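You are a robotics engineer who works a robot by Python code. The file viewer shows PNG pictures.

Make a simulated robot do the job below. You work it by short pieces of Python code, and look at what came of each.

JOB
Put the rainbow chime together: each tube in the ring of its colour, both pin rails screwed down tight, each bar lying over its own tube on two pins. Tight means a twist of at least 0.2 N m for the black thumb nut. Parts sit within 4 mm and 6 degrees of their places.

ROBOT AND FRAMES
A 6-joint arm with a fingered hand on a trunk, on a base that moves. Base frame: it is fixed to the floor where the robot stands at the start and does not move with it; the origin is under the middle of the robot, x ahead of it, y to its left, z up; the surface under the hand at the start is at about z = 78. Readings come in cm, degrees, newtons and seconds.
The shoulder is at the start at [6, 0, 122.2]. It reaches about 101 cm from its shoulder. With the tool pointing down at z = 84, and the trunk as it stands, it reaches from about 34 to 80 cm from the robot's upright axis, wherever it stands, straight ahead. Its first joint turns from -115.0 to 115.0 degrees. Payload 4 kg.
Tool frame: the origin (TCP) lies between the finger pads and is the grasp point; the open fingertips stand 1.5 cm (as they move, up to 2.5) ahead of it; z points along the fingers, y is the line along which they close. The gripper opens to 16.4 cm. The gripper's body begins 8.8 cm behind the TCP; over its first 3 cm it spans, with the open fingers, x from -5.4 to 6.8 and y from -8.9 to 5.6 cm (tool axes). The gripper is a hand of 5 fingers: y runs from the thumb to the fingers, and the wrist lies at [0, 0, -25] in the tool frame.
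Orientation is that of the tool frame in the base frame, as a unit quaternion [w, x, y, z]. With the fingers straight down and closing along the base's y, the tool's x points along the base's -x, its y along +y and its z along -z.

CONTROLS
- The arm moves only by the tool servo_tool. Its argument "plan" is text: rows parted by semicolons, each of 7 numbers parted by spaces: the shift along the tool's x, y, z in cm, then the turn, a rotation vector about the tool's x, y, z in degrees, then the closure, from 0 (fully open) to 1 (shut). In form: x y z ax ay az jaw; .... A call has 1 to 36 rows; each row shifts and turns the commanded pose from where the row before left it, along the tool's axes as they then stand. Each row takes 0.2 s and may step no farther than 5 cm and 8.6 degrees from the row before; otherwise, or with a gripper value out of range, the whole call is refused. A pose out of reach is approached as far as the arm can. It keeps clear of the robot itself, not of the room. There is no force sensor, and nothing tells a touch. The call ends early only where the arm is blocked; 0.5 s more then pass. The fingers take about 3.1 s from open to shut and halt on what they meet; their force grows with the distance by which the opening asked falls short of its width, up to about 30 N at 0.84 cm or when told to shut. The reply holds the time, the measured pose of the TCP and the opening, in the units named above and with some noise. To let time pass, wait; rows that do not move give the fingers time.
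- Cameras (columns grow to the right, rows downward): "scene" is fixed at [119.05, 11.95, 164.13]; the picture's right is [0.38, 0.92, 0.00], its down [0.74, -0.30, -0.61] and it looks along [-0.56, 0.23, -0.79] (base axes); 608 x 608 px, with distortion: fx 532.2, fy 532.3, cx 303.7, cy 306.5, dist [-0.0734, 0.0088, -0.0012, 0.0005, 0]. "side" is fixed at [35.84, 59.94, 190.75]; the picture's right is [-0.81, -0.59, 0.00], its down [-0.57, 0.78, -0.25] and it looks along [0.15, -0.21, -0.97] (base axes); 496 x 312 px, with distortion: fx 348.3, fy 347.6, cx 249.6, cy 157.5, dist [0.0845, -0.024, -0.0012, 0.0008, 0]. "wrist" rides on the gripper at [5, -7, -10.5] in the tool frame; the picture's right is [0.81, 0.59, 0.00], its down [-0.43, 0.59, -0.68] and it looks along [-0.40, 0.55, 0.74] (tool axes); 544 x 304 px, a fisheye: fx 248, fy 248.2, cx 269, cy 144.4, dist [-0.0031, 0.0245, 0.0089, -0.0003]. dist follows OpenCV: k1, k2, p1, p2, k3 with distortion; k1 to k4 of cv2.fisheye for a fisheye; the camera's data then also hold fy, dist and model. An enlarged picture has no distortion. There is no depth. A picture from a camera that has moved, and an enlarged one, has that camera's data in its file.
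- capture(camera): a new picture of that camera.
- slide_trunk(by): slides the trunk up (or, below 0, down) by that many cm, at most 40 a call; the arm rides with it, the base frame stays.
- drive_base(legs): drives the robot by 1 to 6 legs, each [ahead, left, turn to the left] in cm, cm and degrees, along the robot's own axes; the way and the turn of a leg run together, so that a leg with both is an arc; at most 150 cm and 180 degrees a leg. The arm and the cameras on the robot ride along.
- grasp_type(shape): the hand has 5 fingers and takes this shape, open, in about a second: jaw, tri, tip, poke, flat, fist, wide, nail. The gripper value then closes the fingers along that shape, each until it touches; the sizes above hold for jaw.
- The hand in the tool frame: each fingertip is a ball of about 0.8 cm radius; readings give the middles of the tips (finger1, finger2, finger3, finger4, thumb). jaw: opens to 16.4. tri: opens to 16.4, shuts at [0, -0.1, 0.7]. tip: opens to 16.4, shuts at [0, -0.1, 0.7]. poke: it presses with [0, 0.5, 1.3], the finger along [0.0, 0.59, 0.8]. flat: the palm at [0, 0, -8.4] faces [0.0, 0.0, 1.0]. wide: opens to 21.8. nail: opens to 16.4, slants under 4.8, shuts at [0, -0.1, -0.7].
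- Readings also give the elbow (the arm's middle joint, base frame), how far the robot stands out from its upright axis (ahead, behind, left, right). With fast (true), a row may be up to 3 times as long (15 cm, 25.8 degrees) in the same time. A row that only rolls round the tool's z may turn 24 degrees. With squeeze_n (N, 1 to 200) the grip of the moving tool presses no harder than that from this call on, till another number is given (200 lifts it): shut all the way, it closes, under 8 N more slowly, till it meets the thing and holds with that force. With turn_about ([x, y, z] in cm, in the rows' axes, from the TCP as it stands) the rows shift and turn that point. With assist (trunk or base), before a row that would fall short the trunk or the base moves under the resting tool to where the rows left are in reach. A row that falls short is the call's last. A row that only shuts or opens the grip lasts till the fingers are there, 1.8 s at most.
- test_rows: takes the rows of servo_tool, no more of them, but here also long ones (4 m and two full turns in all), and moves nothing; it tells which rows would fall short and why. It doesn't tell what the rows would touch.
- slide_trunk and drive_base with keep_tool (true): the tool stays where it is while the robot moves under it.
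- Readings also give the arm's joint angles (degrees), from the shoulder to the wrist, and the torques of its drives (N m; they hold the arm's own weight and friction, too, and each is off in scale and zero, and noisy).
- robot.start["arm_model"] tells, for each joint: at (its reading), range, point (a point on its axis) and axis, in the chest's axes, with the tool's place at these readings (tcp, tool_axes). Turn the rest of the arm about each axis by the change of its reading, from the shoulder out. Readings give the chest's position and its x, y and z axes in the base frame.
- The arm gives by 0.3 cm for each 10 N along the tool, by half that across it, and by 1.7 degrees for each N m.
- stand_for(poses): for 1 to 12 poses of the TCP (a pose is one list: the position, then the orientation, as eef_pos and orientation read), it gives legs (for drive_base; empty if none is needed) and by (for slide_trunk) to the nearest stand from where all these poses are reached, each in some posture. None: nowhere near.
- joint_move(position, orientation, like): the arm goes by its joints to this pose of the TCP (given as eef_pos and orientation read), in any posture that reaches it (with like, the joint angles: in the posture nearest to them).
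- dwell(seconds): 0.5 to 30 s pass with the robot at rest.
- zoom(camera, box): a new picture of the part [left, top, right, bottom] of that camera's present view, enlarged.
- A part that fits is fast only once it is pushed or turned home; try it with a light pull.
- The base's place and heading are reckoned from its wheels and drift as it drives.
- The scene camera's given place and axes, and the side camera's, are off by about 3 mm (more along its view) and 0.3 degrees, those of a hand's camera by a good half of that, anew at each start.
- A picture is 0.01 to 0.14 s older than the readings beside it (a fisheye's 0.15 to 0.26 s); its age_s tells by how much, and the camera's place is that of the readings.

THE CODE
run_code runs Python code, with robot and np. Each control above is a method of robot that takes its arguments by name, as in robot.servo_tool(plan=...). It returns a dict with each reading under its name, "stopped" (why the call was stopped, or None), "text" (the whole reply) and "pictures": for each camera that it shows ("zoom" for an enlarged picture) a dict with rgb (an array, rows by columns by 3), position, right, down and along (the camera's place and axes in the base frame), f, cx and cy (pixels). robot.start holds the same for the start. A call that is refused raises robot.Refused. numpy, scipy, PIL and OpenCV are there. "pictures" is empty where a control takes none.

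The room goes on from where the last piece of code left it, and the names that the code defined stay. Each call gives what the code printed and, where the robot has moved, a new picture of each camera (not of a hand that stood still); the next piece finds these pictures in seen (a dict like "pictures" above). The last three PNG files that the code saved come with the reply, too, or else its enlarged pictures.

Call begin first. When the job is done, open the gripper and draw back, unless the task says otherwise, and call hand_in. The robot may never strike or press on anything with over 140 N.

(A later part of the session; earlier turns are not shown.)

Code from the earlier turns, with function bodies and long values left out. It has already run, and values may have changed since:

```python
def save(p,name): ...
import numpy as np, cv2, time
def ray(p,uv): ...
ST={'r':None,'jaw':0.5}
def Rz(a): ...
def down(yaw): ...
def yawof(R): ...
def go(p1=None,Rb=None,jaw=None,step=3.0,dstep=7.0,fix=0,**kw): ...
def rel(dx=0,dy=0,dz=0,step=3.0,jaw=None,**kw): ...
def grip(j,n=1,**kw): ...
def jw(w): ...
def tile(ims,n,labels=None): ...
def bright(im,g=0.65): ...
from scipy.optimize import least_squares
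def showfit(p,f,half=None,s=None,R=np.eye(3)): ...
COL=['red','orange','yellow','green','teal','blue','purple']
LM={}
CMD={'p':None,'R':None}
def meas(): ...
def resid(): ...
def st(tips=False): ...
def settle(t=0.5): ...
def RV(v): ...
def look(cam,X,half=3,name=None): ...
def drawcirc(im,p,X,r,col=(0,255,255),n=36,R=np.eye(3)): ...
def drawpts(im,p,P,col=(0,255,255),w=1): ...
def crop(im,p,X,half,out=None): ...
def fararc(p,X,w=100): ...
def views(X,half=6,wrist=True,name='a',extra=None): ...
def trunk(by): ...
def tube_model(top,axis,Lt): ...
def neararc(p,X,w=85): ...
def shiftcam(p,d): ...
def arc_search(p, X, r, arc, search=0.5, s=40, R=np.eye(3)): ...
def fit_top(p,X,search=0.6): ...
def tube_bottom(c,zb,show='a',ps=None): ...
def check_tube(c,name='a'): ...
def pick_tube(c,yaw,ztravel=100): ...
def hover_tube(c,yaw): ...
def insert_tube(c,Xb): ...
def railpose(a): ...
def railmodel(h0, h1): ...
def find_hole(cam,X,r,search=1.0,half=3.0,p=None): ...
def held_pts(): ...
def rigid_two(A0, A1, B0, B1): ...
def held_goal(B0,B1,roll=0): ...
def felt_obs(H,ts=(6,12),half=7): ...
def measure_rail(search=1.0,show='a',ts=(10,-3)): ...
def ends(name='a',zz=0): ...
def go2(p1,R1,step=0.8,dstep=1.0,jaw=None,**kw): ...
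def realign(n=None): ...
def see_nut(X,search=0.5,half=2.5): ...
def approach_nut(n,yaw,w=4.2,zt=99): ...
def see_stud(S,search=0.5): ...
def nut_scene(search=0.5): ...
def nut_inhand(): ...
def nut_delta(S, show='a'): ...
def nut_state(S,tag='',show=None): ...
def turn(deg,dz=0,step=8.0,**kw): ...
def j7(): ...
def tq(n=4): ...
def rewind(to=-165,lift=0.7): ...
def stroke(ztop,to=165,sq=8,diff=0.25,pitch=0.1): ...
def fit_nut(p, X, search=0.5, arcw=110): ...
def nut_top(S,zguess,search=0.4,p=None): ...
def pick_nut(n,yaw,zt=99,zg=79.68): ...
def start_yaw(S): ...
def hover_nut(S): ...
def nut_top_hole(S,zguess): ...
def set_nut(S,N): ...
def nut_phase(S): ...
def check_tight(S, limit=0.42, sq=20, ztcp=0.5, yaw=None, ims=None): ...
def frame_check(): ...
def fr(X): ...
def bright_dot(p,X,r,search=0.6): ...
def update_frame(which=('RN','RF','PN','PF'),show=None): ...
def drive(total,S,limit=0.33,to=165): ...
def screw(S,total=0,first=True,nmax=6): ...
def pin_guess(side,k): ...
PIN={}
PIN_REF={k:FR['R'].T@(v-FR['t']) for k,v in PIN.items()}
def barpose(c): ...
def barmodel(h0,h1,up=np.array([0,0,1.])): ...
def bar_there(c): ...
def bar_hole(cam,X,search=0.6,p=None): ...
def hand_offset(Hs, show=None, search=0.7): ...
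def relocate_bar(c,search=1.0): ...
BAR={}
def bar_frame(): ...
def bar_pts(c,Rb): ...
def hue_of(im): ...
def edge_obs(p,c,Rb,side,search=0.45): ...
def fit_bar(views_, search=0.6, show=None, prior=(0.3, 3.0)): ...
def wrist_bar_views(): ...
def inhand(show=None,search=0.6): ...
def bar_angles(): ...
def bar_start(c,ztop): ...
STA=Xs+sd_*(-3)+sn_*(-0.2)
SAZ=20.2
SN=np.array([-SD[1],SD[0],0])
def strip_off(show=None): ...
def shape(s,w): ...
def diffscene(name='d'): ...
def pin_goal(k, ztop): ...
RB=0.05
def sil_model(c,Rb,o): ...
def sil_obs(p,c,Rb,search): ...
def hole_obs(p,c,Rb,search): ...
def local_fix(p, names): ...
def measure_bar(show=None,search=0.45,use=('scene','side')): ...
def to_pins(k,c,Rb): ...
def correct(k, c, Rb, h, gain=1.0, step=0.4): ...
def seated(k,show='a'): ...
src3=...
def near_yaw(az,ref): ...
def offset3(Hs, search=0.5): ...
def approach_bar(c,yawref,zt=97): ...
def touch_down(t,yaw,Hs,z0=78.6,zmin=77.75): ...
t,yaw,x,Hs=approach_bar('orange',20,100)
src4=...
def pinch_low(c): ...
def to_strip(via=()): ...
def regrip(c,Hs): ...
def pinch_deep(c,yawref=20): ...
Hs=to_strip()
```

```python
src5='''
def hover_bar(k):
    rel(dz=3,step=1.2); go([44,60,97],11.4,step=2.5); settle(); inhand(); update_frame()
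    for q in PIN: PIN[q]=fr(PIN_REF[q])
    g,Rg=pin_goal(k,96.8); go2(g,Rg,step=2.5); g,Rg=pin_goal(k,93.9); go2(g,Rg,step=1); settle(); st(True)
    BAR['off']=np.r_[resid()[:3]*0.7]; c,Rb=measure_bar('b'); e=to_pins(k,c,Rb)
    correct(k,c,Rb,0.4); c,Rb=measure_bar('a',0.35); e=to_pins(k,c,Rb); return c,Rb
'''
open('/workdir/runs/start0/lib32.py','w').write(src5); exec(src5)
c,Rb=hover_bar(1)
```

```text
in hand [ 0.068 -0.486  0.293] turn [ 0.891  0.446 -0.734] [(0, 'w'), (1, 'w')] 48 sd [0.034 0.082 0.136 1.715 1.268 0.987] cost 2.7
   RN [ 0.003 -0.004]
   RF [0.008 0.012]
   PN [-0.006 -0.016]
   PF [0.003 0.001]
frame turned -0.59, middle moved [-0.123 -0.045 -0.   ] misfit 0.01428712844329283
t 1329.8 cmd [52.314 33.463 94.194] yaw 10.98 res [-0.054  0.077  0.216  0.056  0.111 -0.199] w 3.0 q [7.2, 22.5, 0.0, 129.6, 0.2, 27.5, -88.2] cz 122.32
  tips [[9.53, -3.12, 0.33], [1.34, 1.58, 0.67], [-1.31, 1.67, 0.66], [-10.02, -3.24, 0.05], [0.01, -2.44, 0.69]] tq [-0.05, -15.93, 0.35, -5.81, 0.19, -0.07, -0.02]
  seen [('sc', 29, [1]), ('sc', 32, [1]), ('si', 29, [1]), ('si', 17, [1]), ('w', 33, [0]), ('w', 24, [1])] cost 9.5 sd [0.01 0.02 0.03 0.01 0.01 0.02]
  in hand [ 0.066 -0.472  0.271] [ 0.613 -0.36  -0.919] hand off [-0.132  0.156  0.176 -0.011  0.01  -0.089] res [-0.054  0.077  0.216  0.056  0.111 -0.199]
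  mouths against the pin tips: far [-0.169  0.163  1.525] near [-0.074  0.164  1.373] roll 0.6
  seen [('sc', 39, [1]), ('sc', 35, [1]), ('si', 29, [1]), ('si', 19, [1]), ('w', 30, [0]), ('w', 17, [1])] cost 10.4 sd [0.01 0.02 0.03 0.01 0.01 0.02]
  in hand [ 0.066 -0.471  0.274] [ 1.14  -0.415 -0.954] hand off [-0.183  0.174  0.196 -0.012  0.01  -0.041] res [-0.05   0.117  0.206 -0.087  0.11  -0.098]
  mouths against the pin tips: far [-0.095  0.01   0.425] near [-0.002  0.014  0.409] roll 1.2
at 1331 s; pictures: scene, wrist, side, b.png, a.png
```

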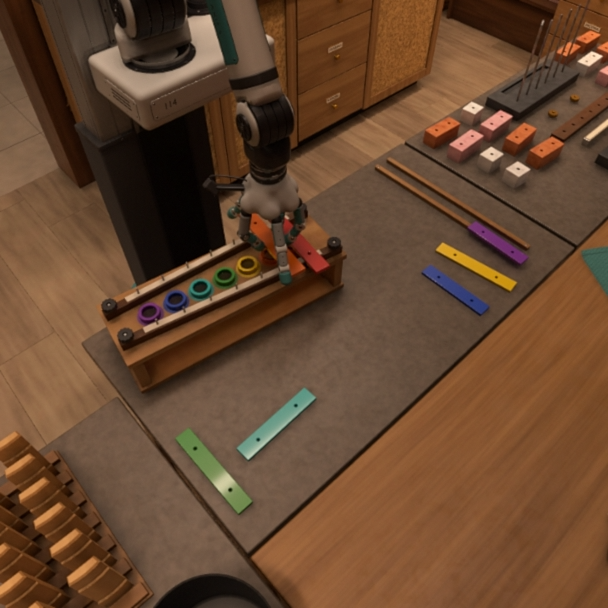

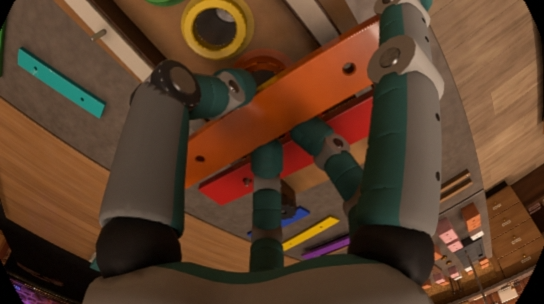

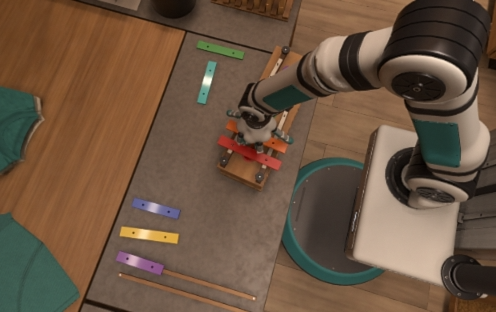

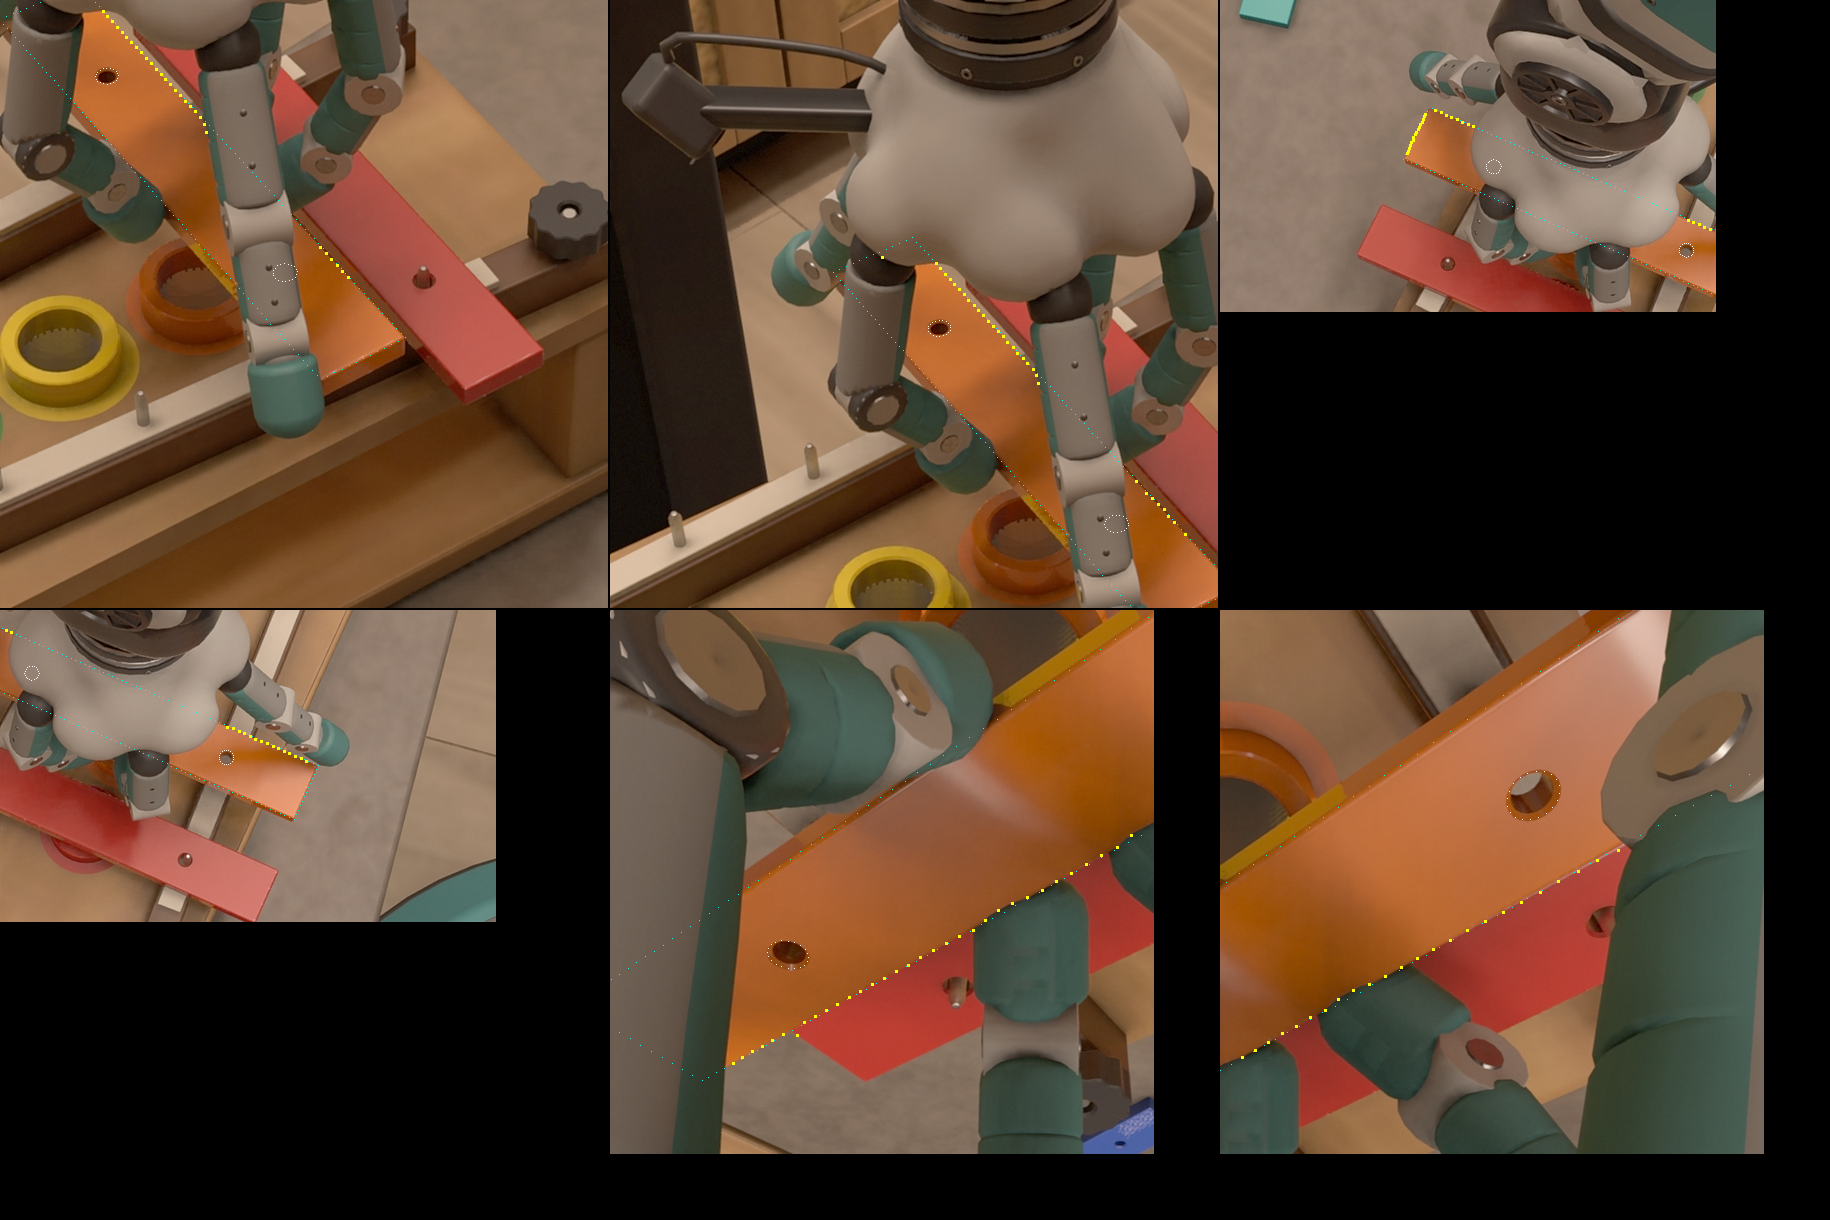

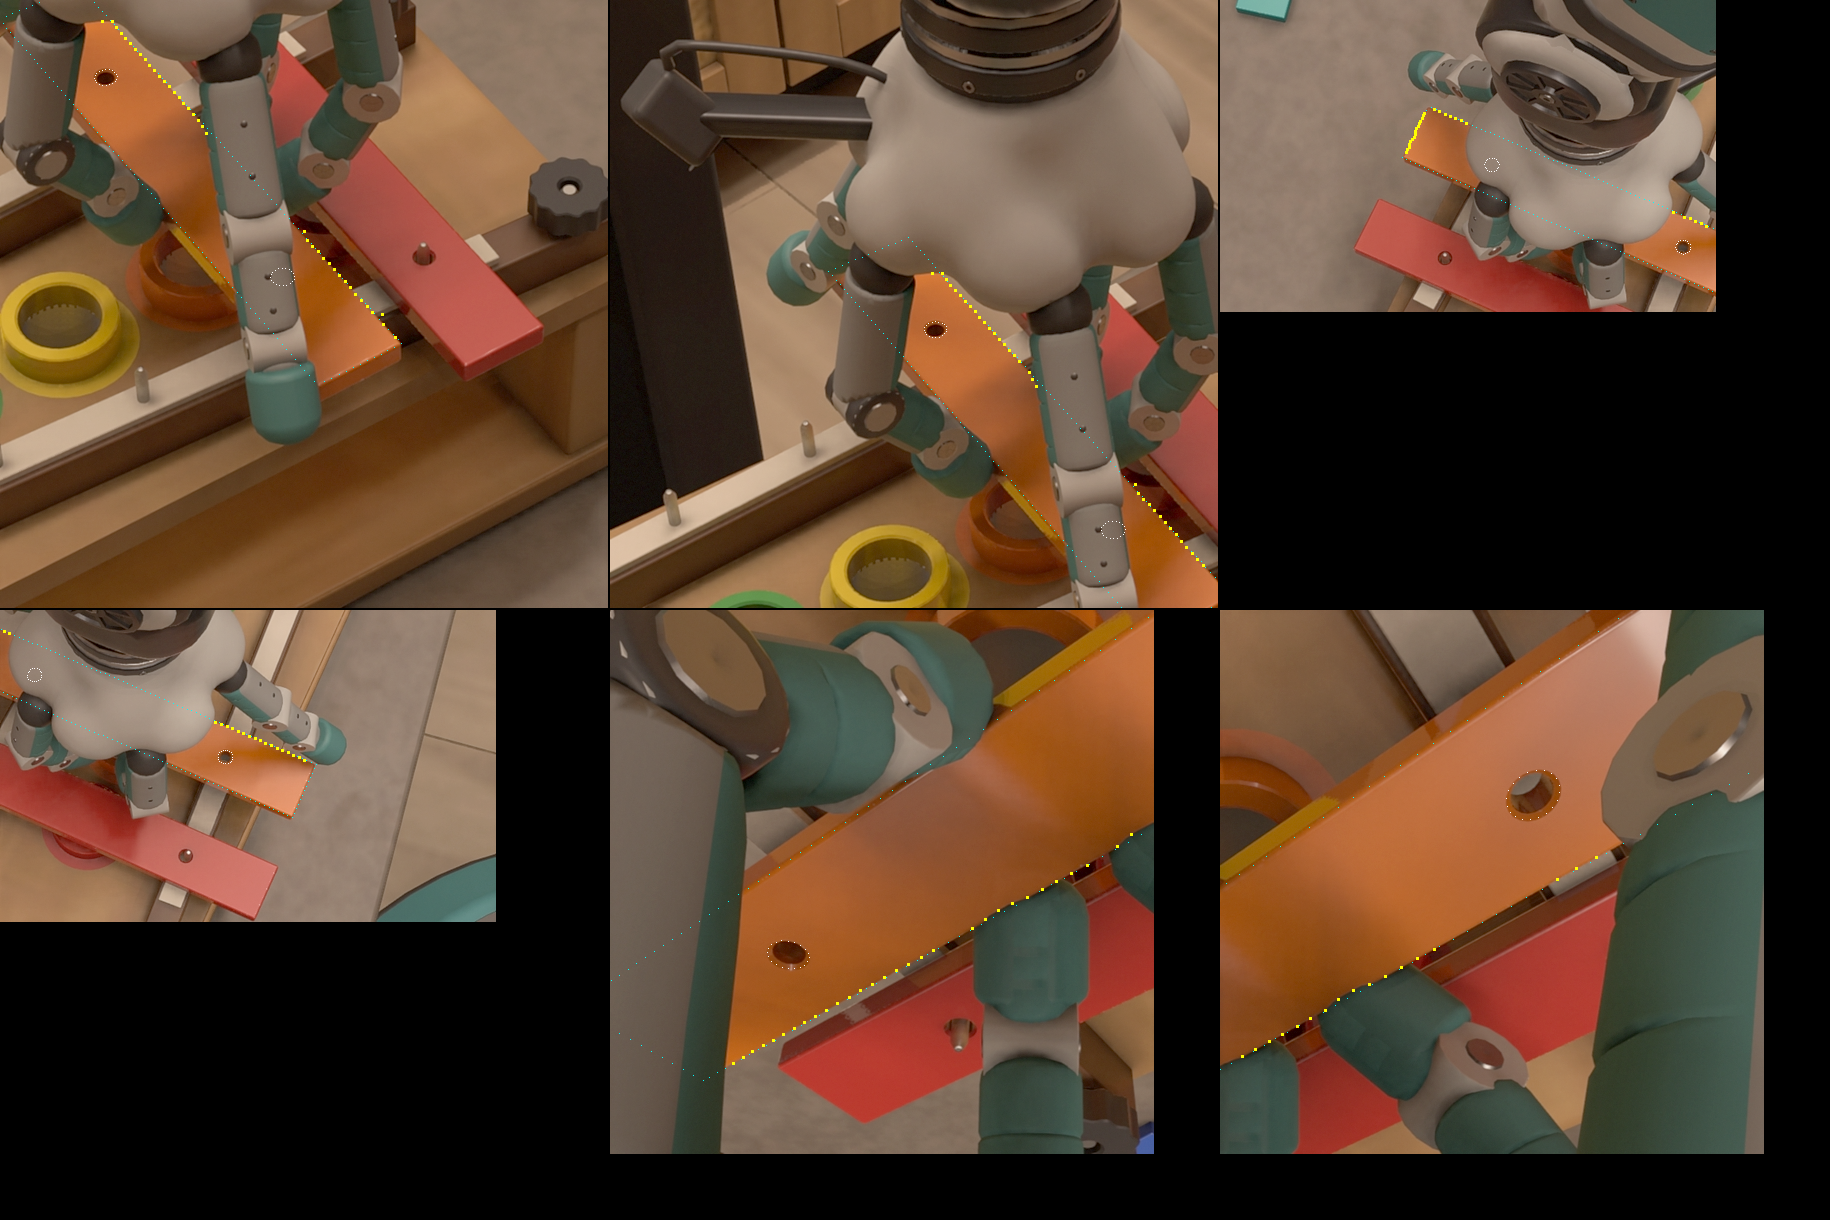

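```python
src6='''
def lower_bar(k,c,Rb):
    correct(k,c,Rb,0.1,step=0.15); rel(dz=-0.6,step=0.12); settle(); c,Rb=measure_bar('b',0.35); e=to_pins(k,c,Rb); st(True)
    if max(e[0][2],e[1][2])>-0.3 or max(np.hypot(*v[:2]) for v in e)>0.2: raise RuntimeError('not on both pins')
    m=(e[0]+e[1])/2; rel(-0.6*m[0],-0.6*m[1],-0.88-m[2],step=0.14); settle(); st(True)
    grip(jw(3.8)); settle(); st(True); rel(dz=1.5,step=0.5); rel(dz=6,step=2); settle()
def check_bar(k,show='a'):
    # fit the bar where it lies, from the two fixed cameras (the hand away)
    keep=dict(BAR); F,N=PIN[('F',k)],PIN[('N',k)]; m=(F+N)/2; d=(N-F)/np.linalg.norm(F-N); d[2]=0; BAR['L']=10.97-0.497*k; BAR['hue']=HUE[k]
    c0=np.r_[m[:2],91.33]; R0_=np.c_[d,np.cross([0,0,1],d),[0,0,1]]; V=[]
    for cam in ('scene','side'):
        for s in (-1,1):
            p=look(cam,c0+s*(BAR['L']/2+1.3)*d,4.5); p['cam']=cam; V.append(p)
    x=np.zeros(6); model=lambda x:(c0+x[:3],RV(x[3:])@R0_)
    for it,sr in enumerate((0.4,0.2)):
        E=[sil_obs(p,*model(x),sr) for p in V]
        def res(x):
            c,Rb=model(x); r=[]
            for p,e in zip(V,E):
                if e:
                    Q=c+np.array([a[0] for a in e])@Rb.T; D=Rb.T[[1-a[1] for a in e]]; mm=np.cross(D,np.array([a[2] for a in e])); mm/=np.linalg.norm(mm,axis=1,keepdims=True)
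                    mm*=np.sign((mm*np.array([a[3] for a in e])).sum(1))[:,None]; r+=list((((p['position']-Q)*mm).sum(1)-RB)/0.05)
            return np.r_[r,x[:3]/0.3,x[3:]/0.6]
        x=least_squares(res,x,loss='cauchy').x
    c,Rb=model(x); ims=[]
    for p,e in zip(V,E):
        im=bright(p['rgb']).copy(); H_=bar_pts(c,Rb); barmodel(H_[0]+0.02*Rb[:,2],H_[1]+0.02*Rb[:,2],Rb[:,2])(im,p); ims.append(im)
    if show: save(tile(ims,2),show+'.png')
    print('  ',COL[k],'lies off its place by',x[:3],'turned',x[3:],[len(e) for e in E]); BAR.clear(); BAR.update(keep); return x
'''
open('/workdir/runs/start0/lib33.py','w').write(src6); exec(src6)
HUE={0:np.array([0.924,0.3,0.236]),1:BAR['hue'].copy()}
lower_bar(1,c,Rb); go([50,58,102]); settle(); check_bar(0,None); check_bar(1)
```

```text
seen [('sc', 31, [1]), ('sc', 27, [1]), ('si', 29, [1]), ('si', 16, [1]), ('w', 28, [0]), ('w', 18, [1])] cost 16.1 sd [0.01 0.02 0.03 0.01 0.01 0.02]
  in hand [ 0.031 -0.373  0.281] [ 2.054 -0.089 -0.613] hand off [-0.265  0.067  0.141  0.016 -0.016  0.009] res [-0.25   0.129  0.253 -0.077  0.061 -0.012]
  mouths against the pin tips: far [-0.107 -0.052 -0.585] near [-0.028  0.02  -0.538] roll 2.0
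t 1334.3 cmd [52.5   33.291 92.227] yaw 10.80 res [-0.25   0.129  0.253 -0.077  0.061 -0.012] w 3.02 q [7.5, 25.9, 0.0, 128.7, -0.2, 25.8, -88.1] cz 122.32
  tips [[9.53, -3.12, 0.33], [1.29, 1.58, 0.59], [-1.29, 1.7, 0.59], [-10.02, -3.24, 0.05], [0.04, -2.18, 0.48]] tq [-0.36, -16.5, 0.56, -5.01, 0.21, 0.27, -0.02]
t 1335.6 cmd [52.541 33.3   91.909] yaw 10.80 res [-0.131 -0.02   0.271 -0.077  0.061 -0.012] w 2.99 q [7.5, 26.5, 0.0, 128.4, -0.2, 25.6, -88.0] cz 122.32
  tips [[9.53, -3.12, 0.33], [1.14, 1.55, 0.59], [-1.27, 1.64, 0.62], [-10.02, -3.24, 0.05], [0.07, -2.06, 0.56]] tq [-0.76, -16.91, 0.49, -5.67, 0.2, -0.04, -0.15]
t 1337.6 cmd [52.541 33.3   91.909] yaw 10.80 res [-0.151  0.02   0.231 -0.191  0.05  -0.012] w 3.86 q [7.4, 26.6, 0.0, 128.4, -0.2, 25.5, -88.0] cz 122.32
  tips [[11.05, -3.6, -0.93], [1.67, 2.17, 0.7], [-1.56, 2.15, 0.69], [-11.04, -3.55, -0.81], [-0.04, -2.67, 0.58]] tq [-0.01, -16.64, 0.24, -5.08, 0.25, 0.1, -0.13]
   red lies off its place by [ 0.02   0.08  -0.074] turned [-0.126  0.09  -0.304] [62, 75, 48, 24]
   orange lies off its place by [ 0.009  0.074 -0.077] turned [-0.156 -0.103 -0.012] [58, 72, 60, 37]
at 1343 s; pictures: scene, wrist, side, b.png, a.png
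```

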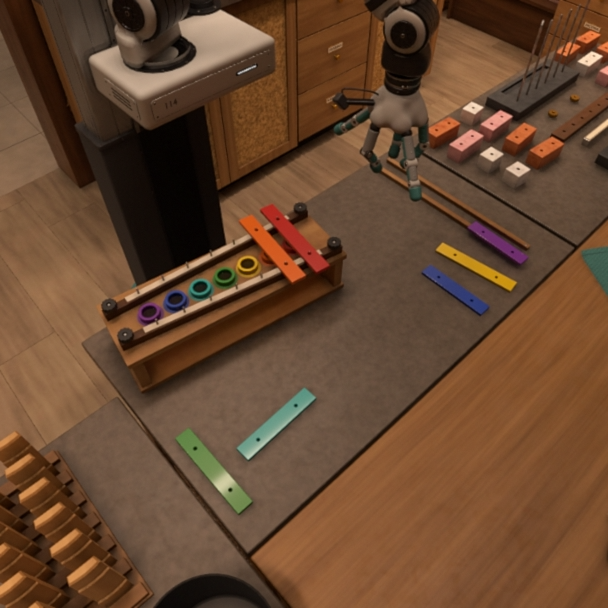

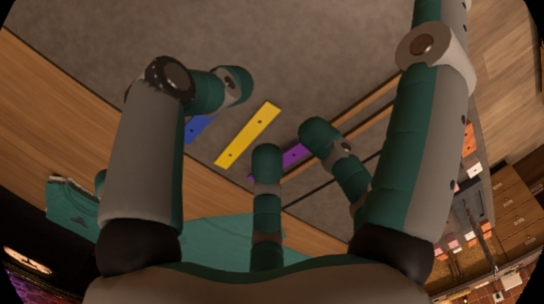

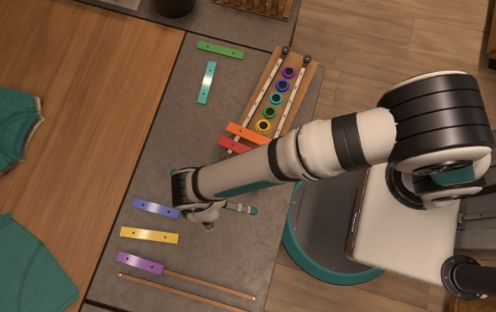

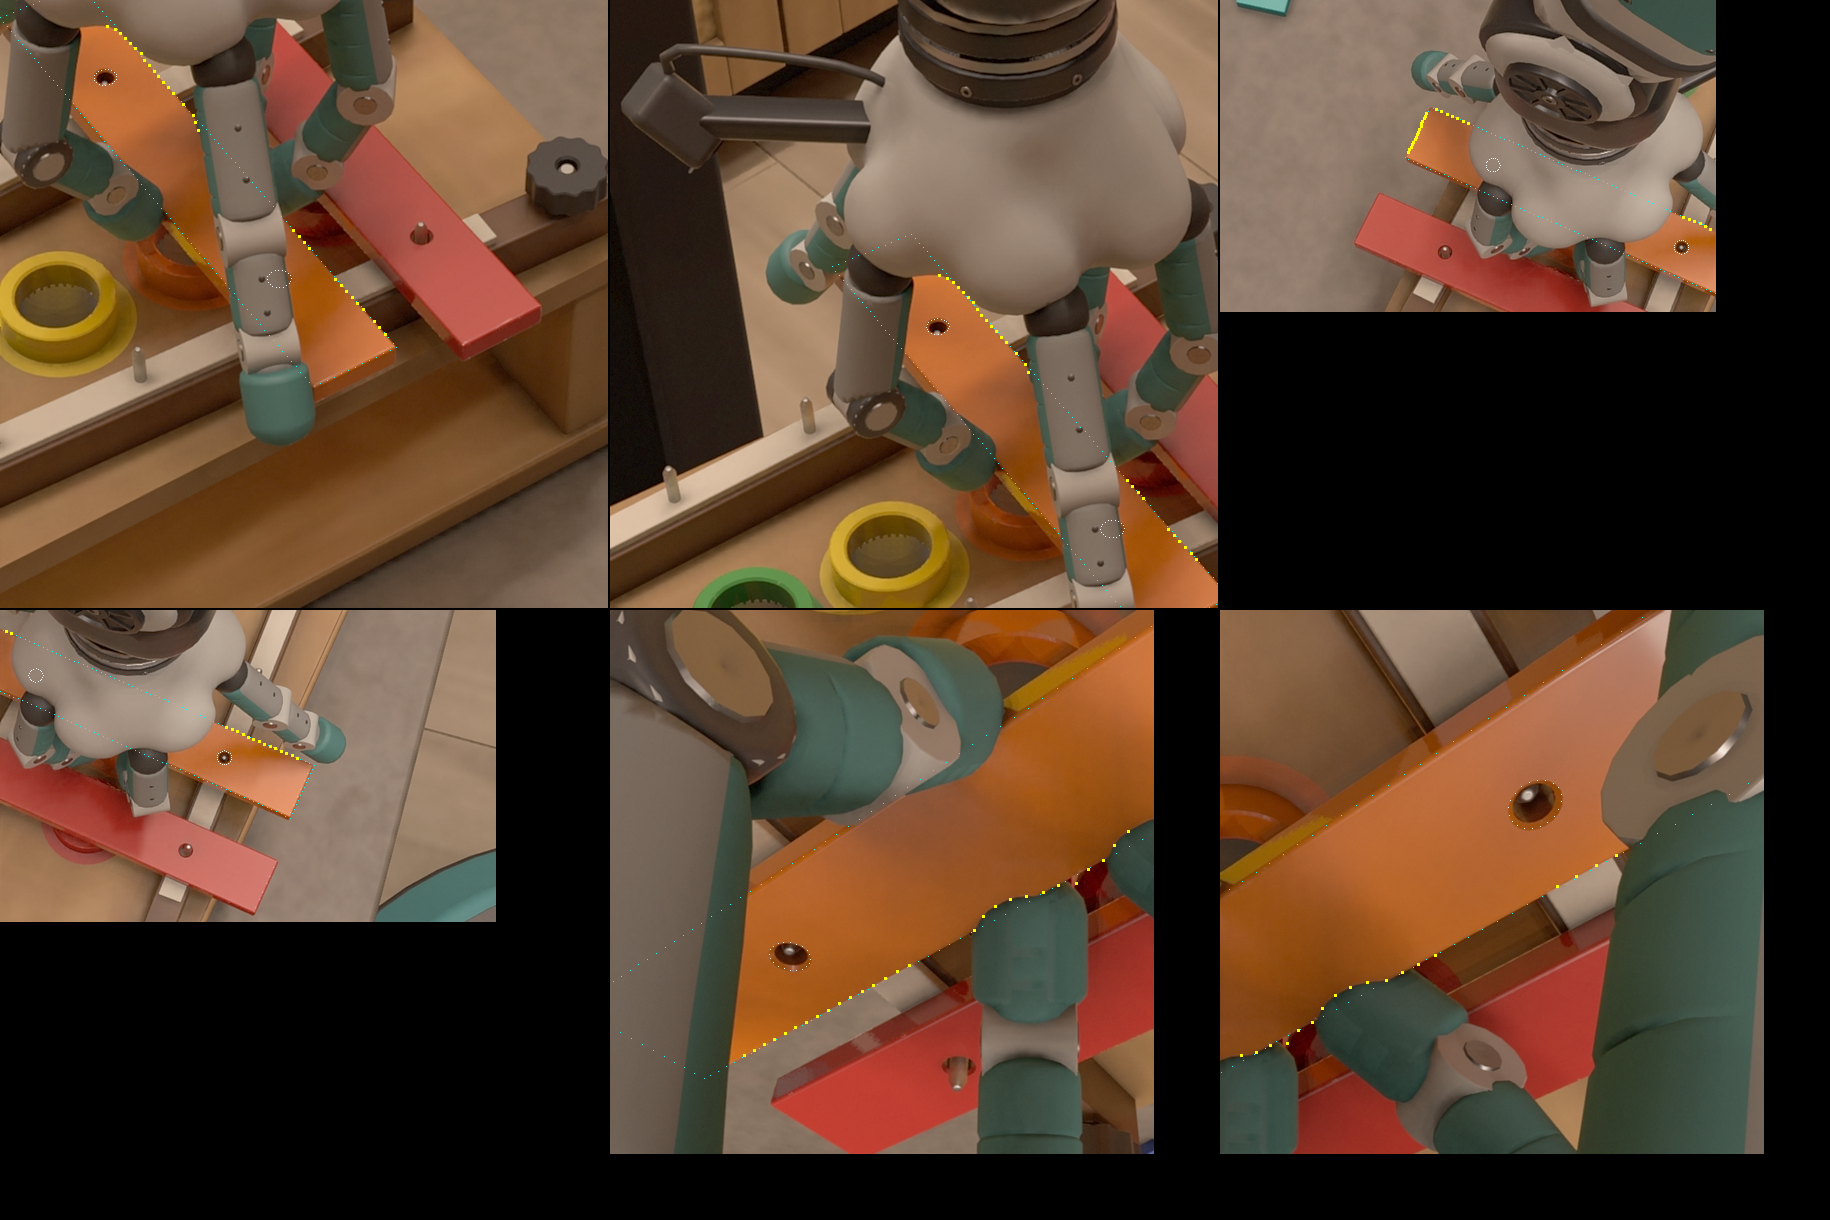

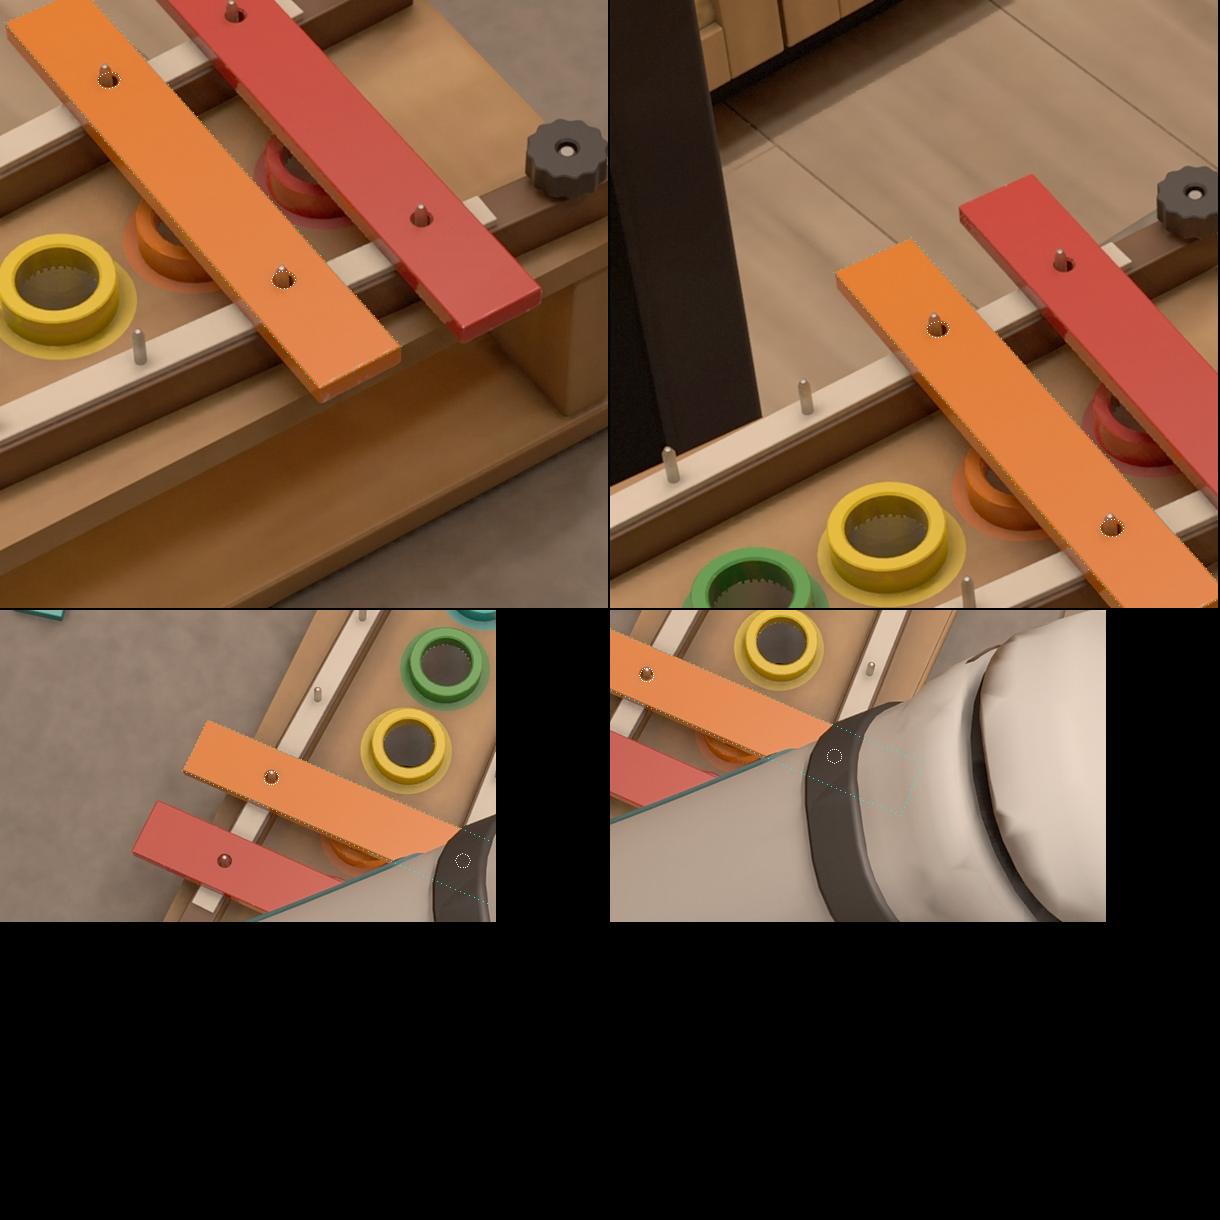

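```python
shape('nail',4.4); print(bar_there('yellow'))
t,yaw,x,Hs=approach_bar('yellow',20,92); x=touch_down(t,yaw,Hs,zmin=77.6); st(True)
```

```text
[[ 0.019 -0.022  0.   ]
 [ 0.053 -0.04   0.   ]]
  above yellow offset [-0.141 -0.005  0.177 -0.104] 2 res [-0.019  0.14   0.025  0.112  0.028 -0.073]
   cmd 78.60 true 78.91 [-0.051 -0.049] 2 j2 -28.46 res z 0.15
   cmd 78.48 true 78.81 [-0.027 -0.07 ] 2 j2 -28.96 res z 0.26
   cmd 78.36 true 78.67 [-0.029 -0.125] 2 j2 -28.59 res z 0.14
   cmd 78.24 true 78.53 [-0.096 -0.115] 2 j2 -28.55 res z 0.18
   cmd 78.12 true 78.43 [-0.151 -0.093] 2 j2 -27.91 res z 0.15
t 1361.4 cmd [62.81  75.264 78.12 ] yaw 28.26 res [-0.14   0.026  0.15   0.111  0.028 -0.136] w 4.26 q [-25.6, 80.5, 0.0, 45.9, 0.4, 53.4, -72.5] cz 122.24
  tips [[11.08, -3.58, -0.91], [1.8, 2.44, -0.76], [-1.78, 2.38, -0.68], [-11.26, -3.65, -1.07], [0.0, -3.03, -0.84]] tq [0.22, -28.1, 0.35, -8.43, 0.21, -0.07, 0.01]
at 1361 s; pictures: scene, wrist, side, h.png
```

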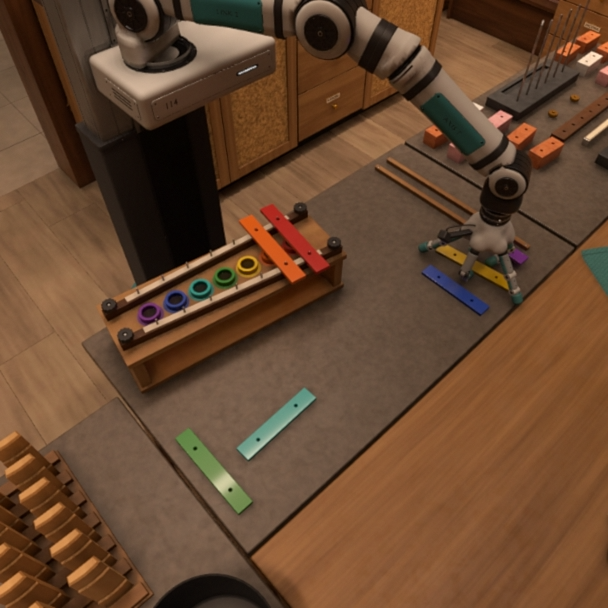

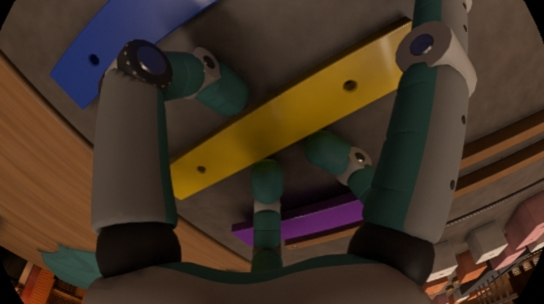

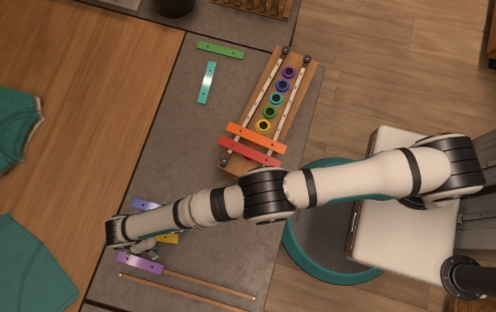

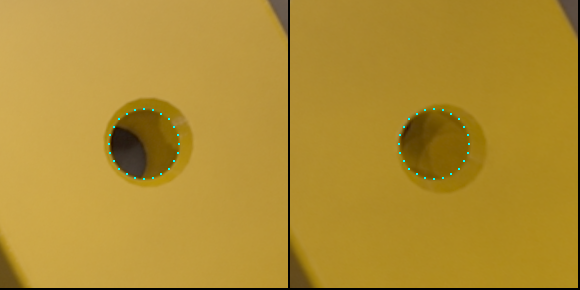

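```python
src7='''
def touch_down(t,yaw,Hs,start=True,zmin=77.55):
    if start: go([t[0],t[1],79.4],yaw,step=0.8); go([t[0],t[1],78.5],yaw,step=0.3)
    Ts=[]
    while True:
        T=tq(3)[1]; x,n,fs=offset3(Hs); z=CMD['p'][2]; zt=z+x[2]; print('   cmd %.2f true %.2f'%(z,zt),x[:2],n,'j2 %.2f'%T,'res z %.2f'%resid()[2])
        if n<2: raise RuntimeError('holes not seen')
        if Ts and T-np.mean(Ts)>(0.9 if zt<78.22 else 2.0): return x
        if zt<78.03 or z-0.1<zmin: return x
        Ts.append(T); rel(dz=-0.11)
'''
open('/workdir/runs/start0/lib34.py','w').write(src7); exec(src7)
x=touch_down(t,yaw,Hs,start=False); pinch_low('yellow'); st(True)
```

```text
cmd 78.12 true 78.43 [-0.151 -0.093] 2 j2 -28.42 res z 0.15
   cmd 78.01 true 78.29 [-0.115 -0.061] 2 j2 -28.53 res z 0.22
   cmd 77.90 true 78.24 [-0.088 -0.078] 2 j2 -28.32 res z 0.28
   cmd 77.79 true 78.13 [-0.203 -0.01 ] 2 j2 -27.72 res z 0.13
   cmd 77.68 true 78.06 [-0.133  0.089] 2 j2 -26.22 res z 0.41
  hue [0.817 0.576 0.017]
  in hand [ 0.031 -0.32  -0.771] turn [ 1.016 -0.175  0.143] [(0, 'w'), (1, 'w')] 51 sd [0.046 0.081 0.128 1.737 1.034 1.09 ] cost 0.4
t 1379.8 cmd [62.81  75.264 77.68 ] yaw 28.26 res [-0.02   0.106  0.36  -0.083 -0.139 -0.247] w 4.3 q [-25.7, 81.1, 0.0, 44.9, -0.1, 53.8, -72.1] cz 122.24
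  tips [[11.12, -3.55, -0.94], [1.72, 2.41, -0.82], [-1.66, 2.45, -0.68], [-11.33, -3.71, -1.1], [0.01, -2.99, -0.67]] tq [0.07, -25.97, 0.52, -6.62, 0.27, -0.03, -0.06]
Traceback (most recent call last):
  File "code127", line 13, in <module>
    x=touch_down(t,yaw,Hs,start=False); pinch_low('yellow'); st(True)
                                        ~~~~~~~~~^^^^^^^^^^
RuntimeError: odd width
at 1380 s; pictures: scene, wrist, side, 2819_zoom.png, 2820_zoom.png, 2821_zoom.png
```

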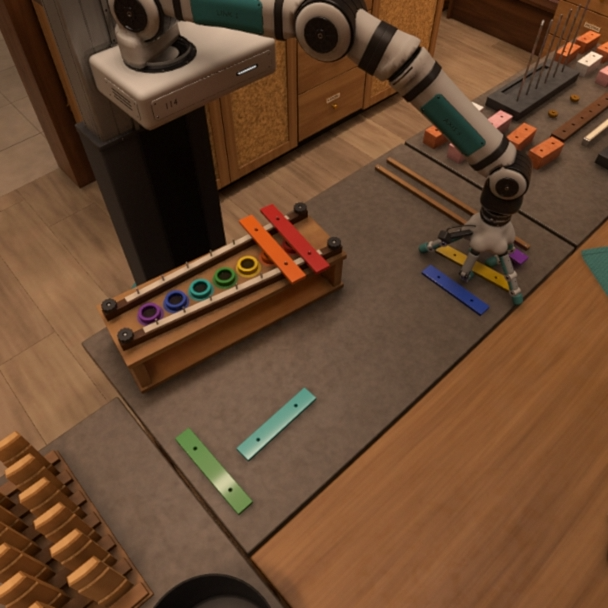

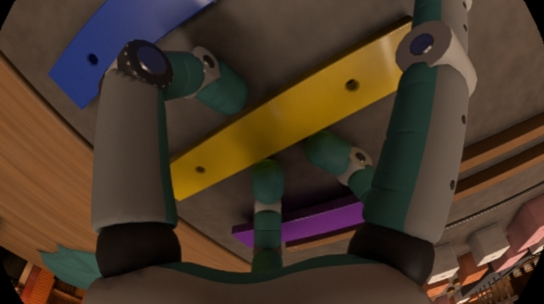

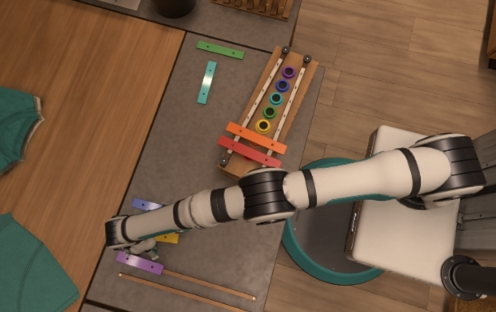

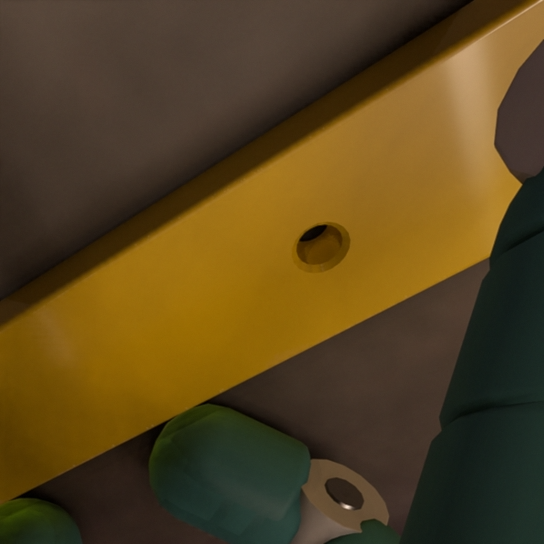

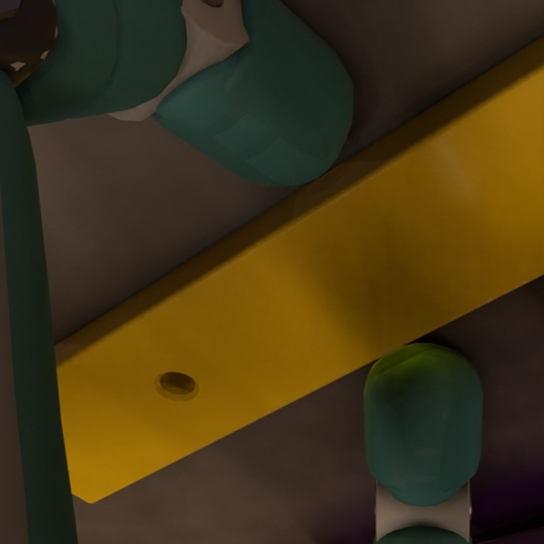

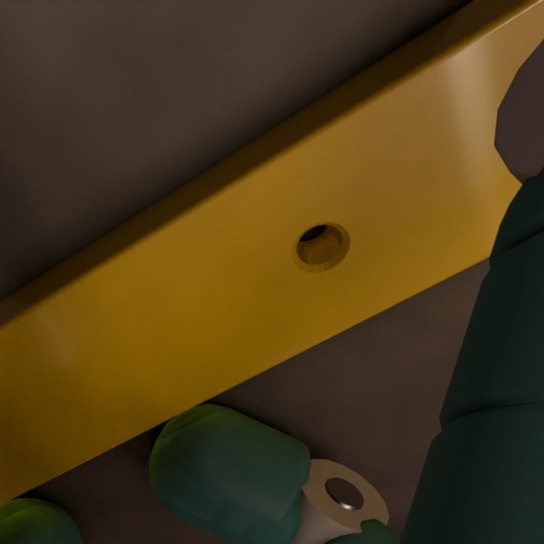

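```python
rel(dz=0.5); grip(jw(4.7)); grip(jw(3.9)); go([CMD['p'][0],CMD['p'][1],77.8],step=0.2); T=tq(3); print(T[1],offset3(Hs)[0]); pinch_low('yellow'); st(True)
```

```text
-26.45 [-0.069 -0.104  0.409  0.003]
  hue [0.818 0.574 0.017]
  in hand [ 0.006 -0.172 -0.784] turn [ 0.909  0.036 -0.049] [(0, 'w'), (1, 'w')] 51 sd [0.046 0.085 0.131 1.718 1.031 1.112] cost 0.3
t 1389.2 cmd [62.81  75.264 77.8  ] yaw 28.26 res [ 0.02  -0.034  0.43  -0.166 -0.278 -0.497] w 3.11 q [-25.7, 81.0, 0.0, 45.0, -0.3, 53.8, -72.0] cz 122.36
  tips [[10.64, -3.49, -0.5], [1.27, 1.92, -0.81], [-1.36, 1.85, -0.81], [-10.48, -3.46, -0.4], [0.06, -2.33, -0.81]] tq [-0.98, -24.6, 0.76, -6.91, 0.44, -0.08, -0.08]
  in hand [ 0.003 -0.301 -0.744] turn [ 2.174 -0.37   0.204] [(0, 'w'), (1, 'w')] 50 sd [0.047 0.084 0.134 1.784 1.074 1.135] cost 2.2
t 1390.7 cmd [62.81  75.264 79.4  ] yaw 28.26 res [-0.02   0.176  0.09   0.083  0.139 -0.247] w 3.17 q [-25.6, 78.8, 0.0, 47.3, 0.2, 53.7, -72.4] cz 122.32
  tips [[9.03, -2.97, 0.48], [1.27, 1.92, -0.81], [-1.36, 1.85, -0.81], [-8.95, -2.91, 0.39], [0.06, -2.33, -0.81]] tq [-0.18, -29.05, 0.62, -9.07, 0.16, -0.03, -0.09]
at 1391 s; pictures: scene, wrist, side, a.png
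```

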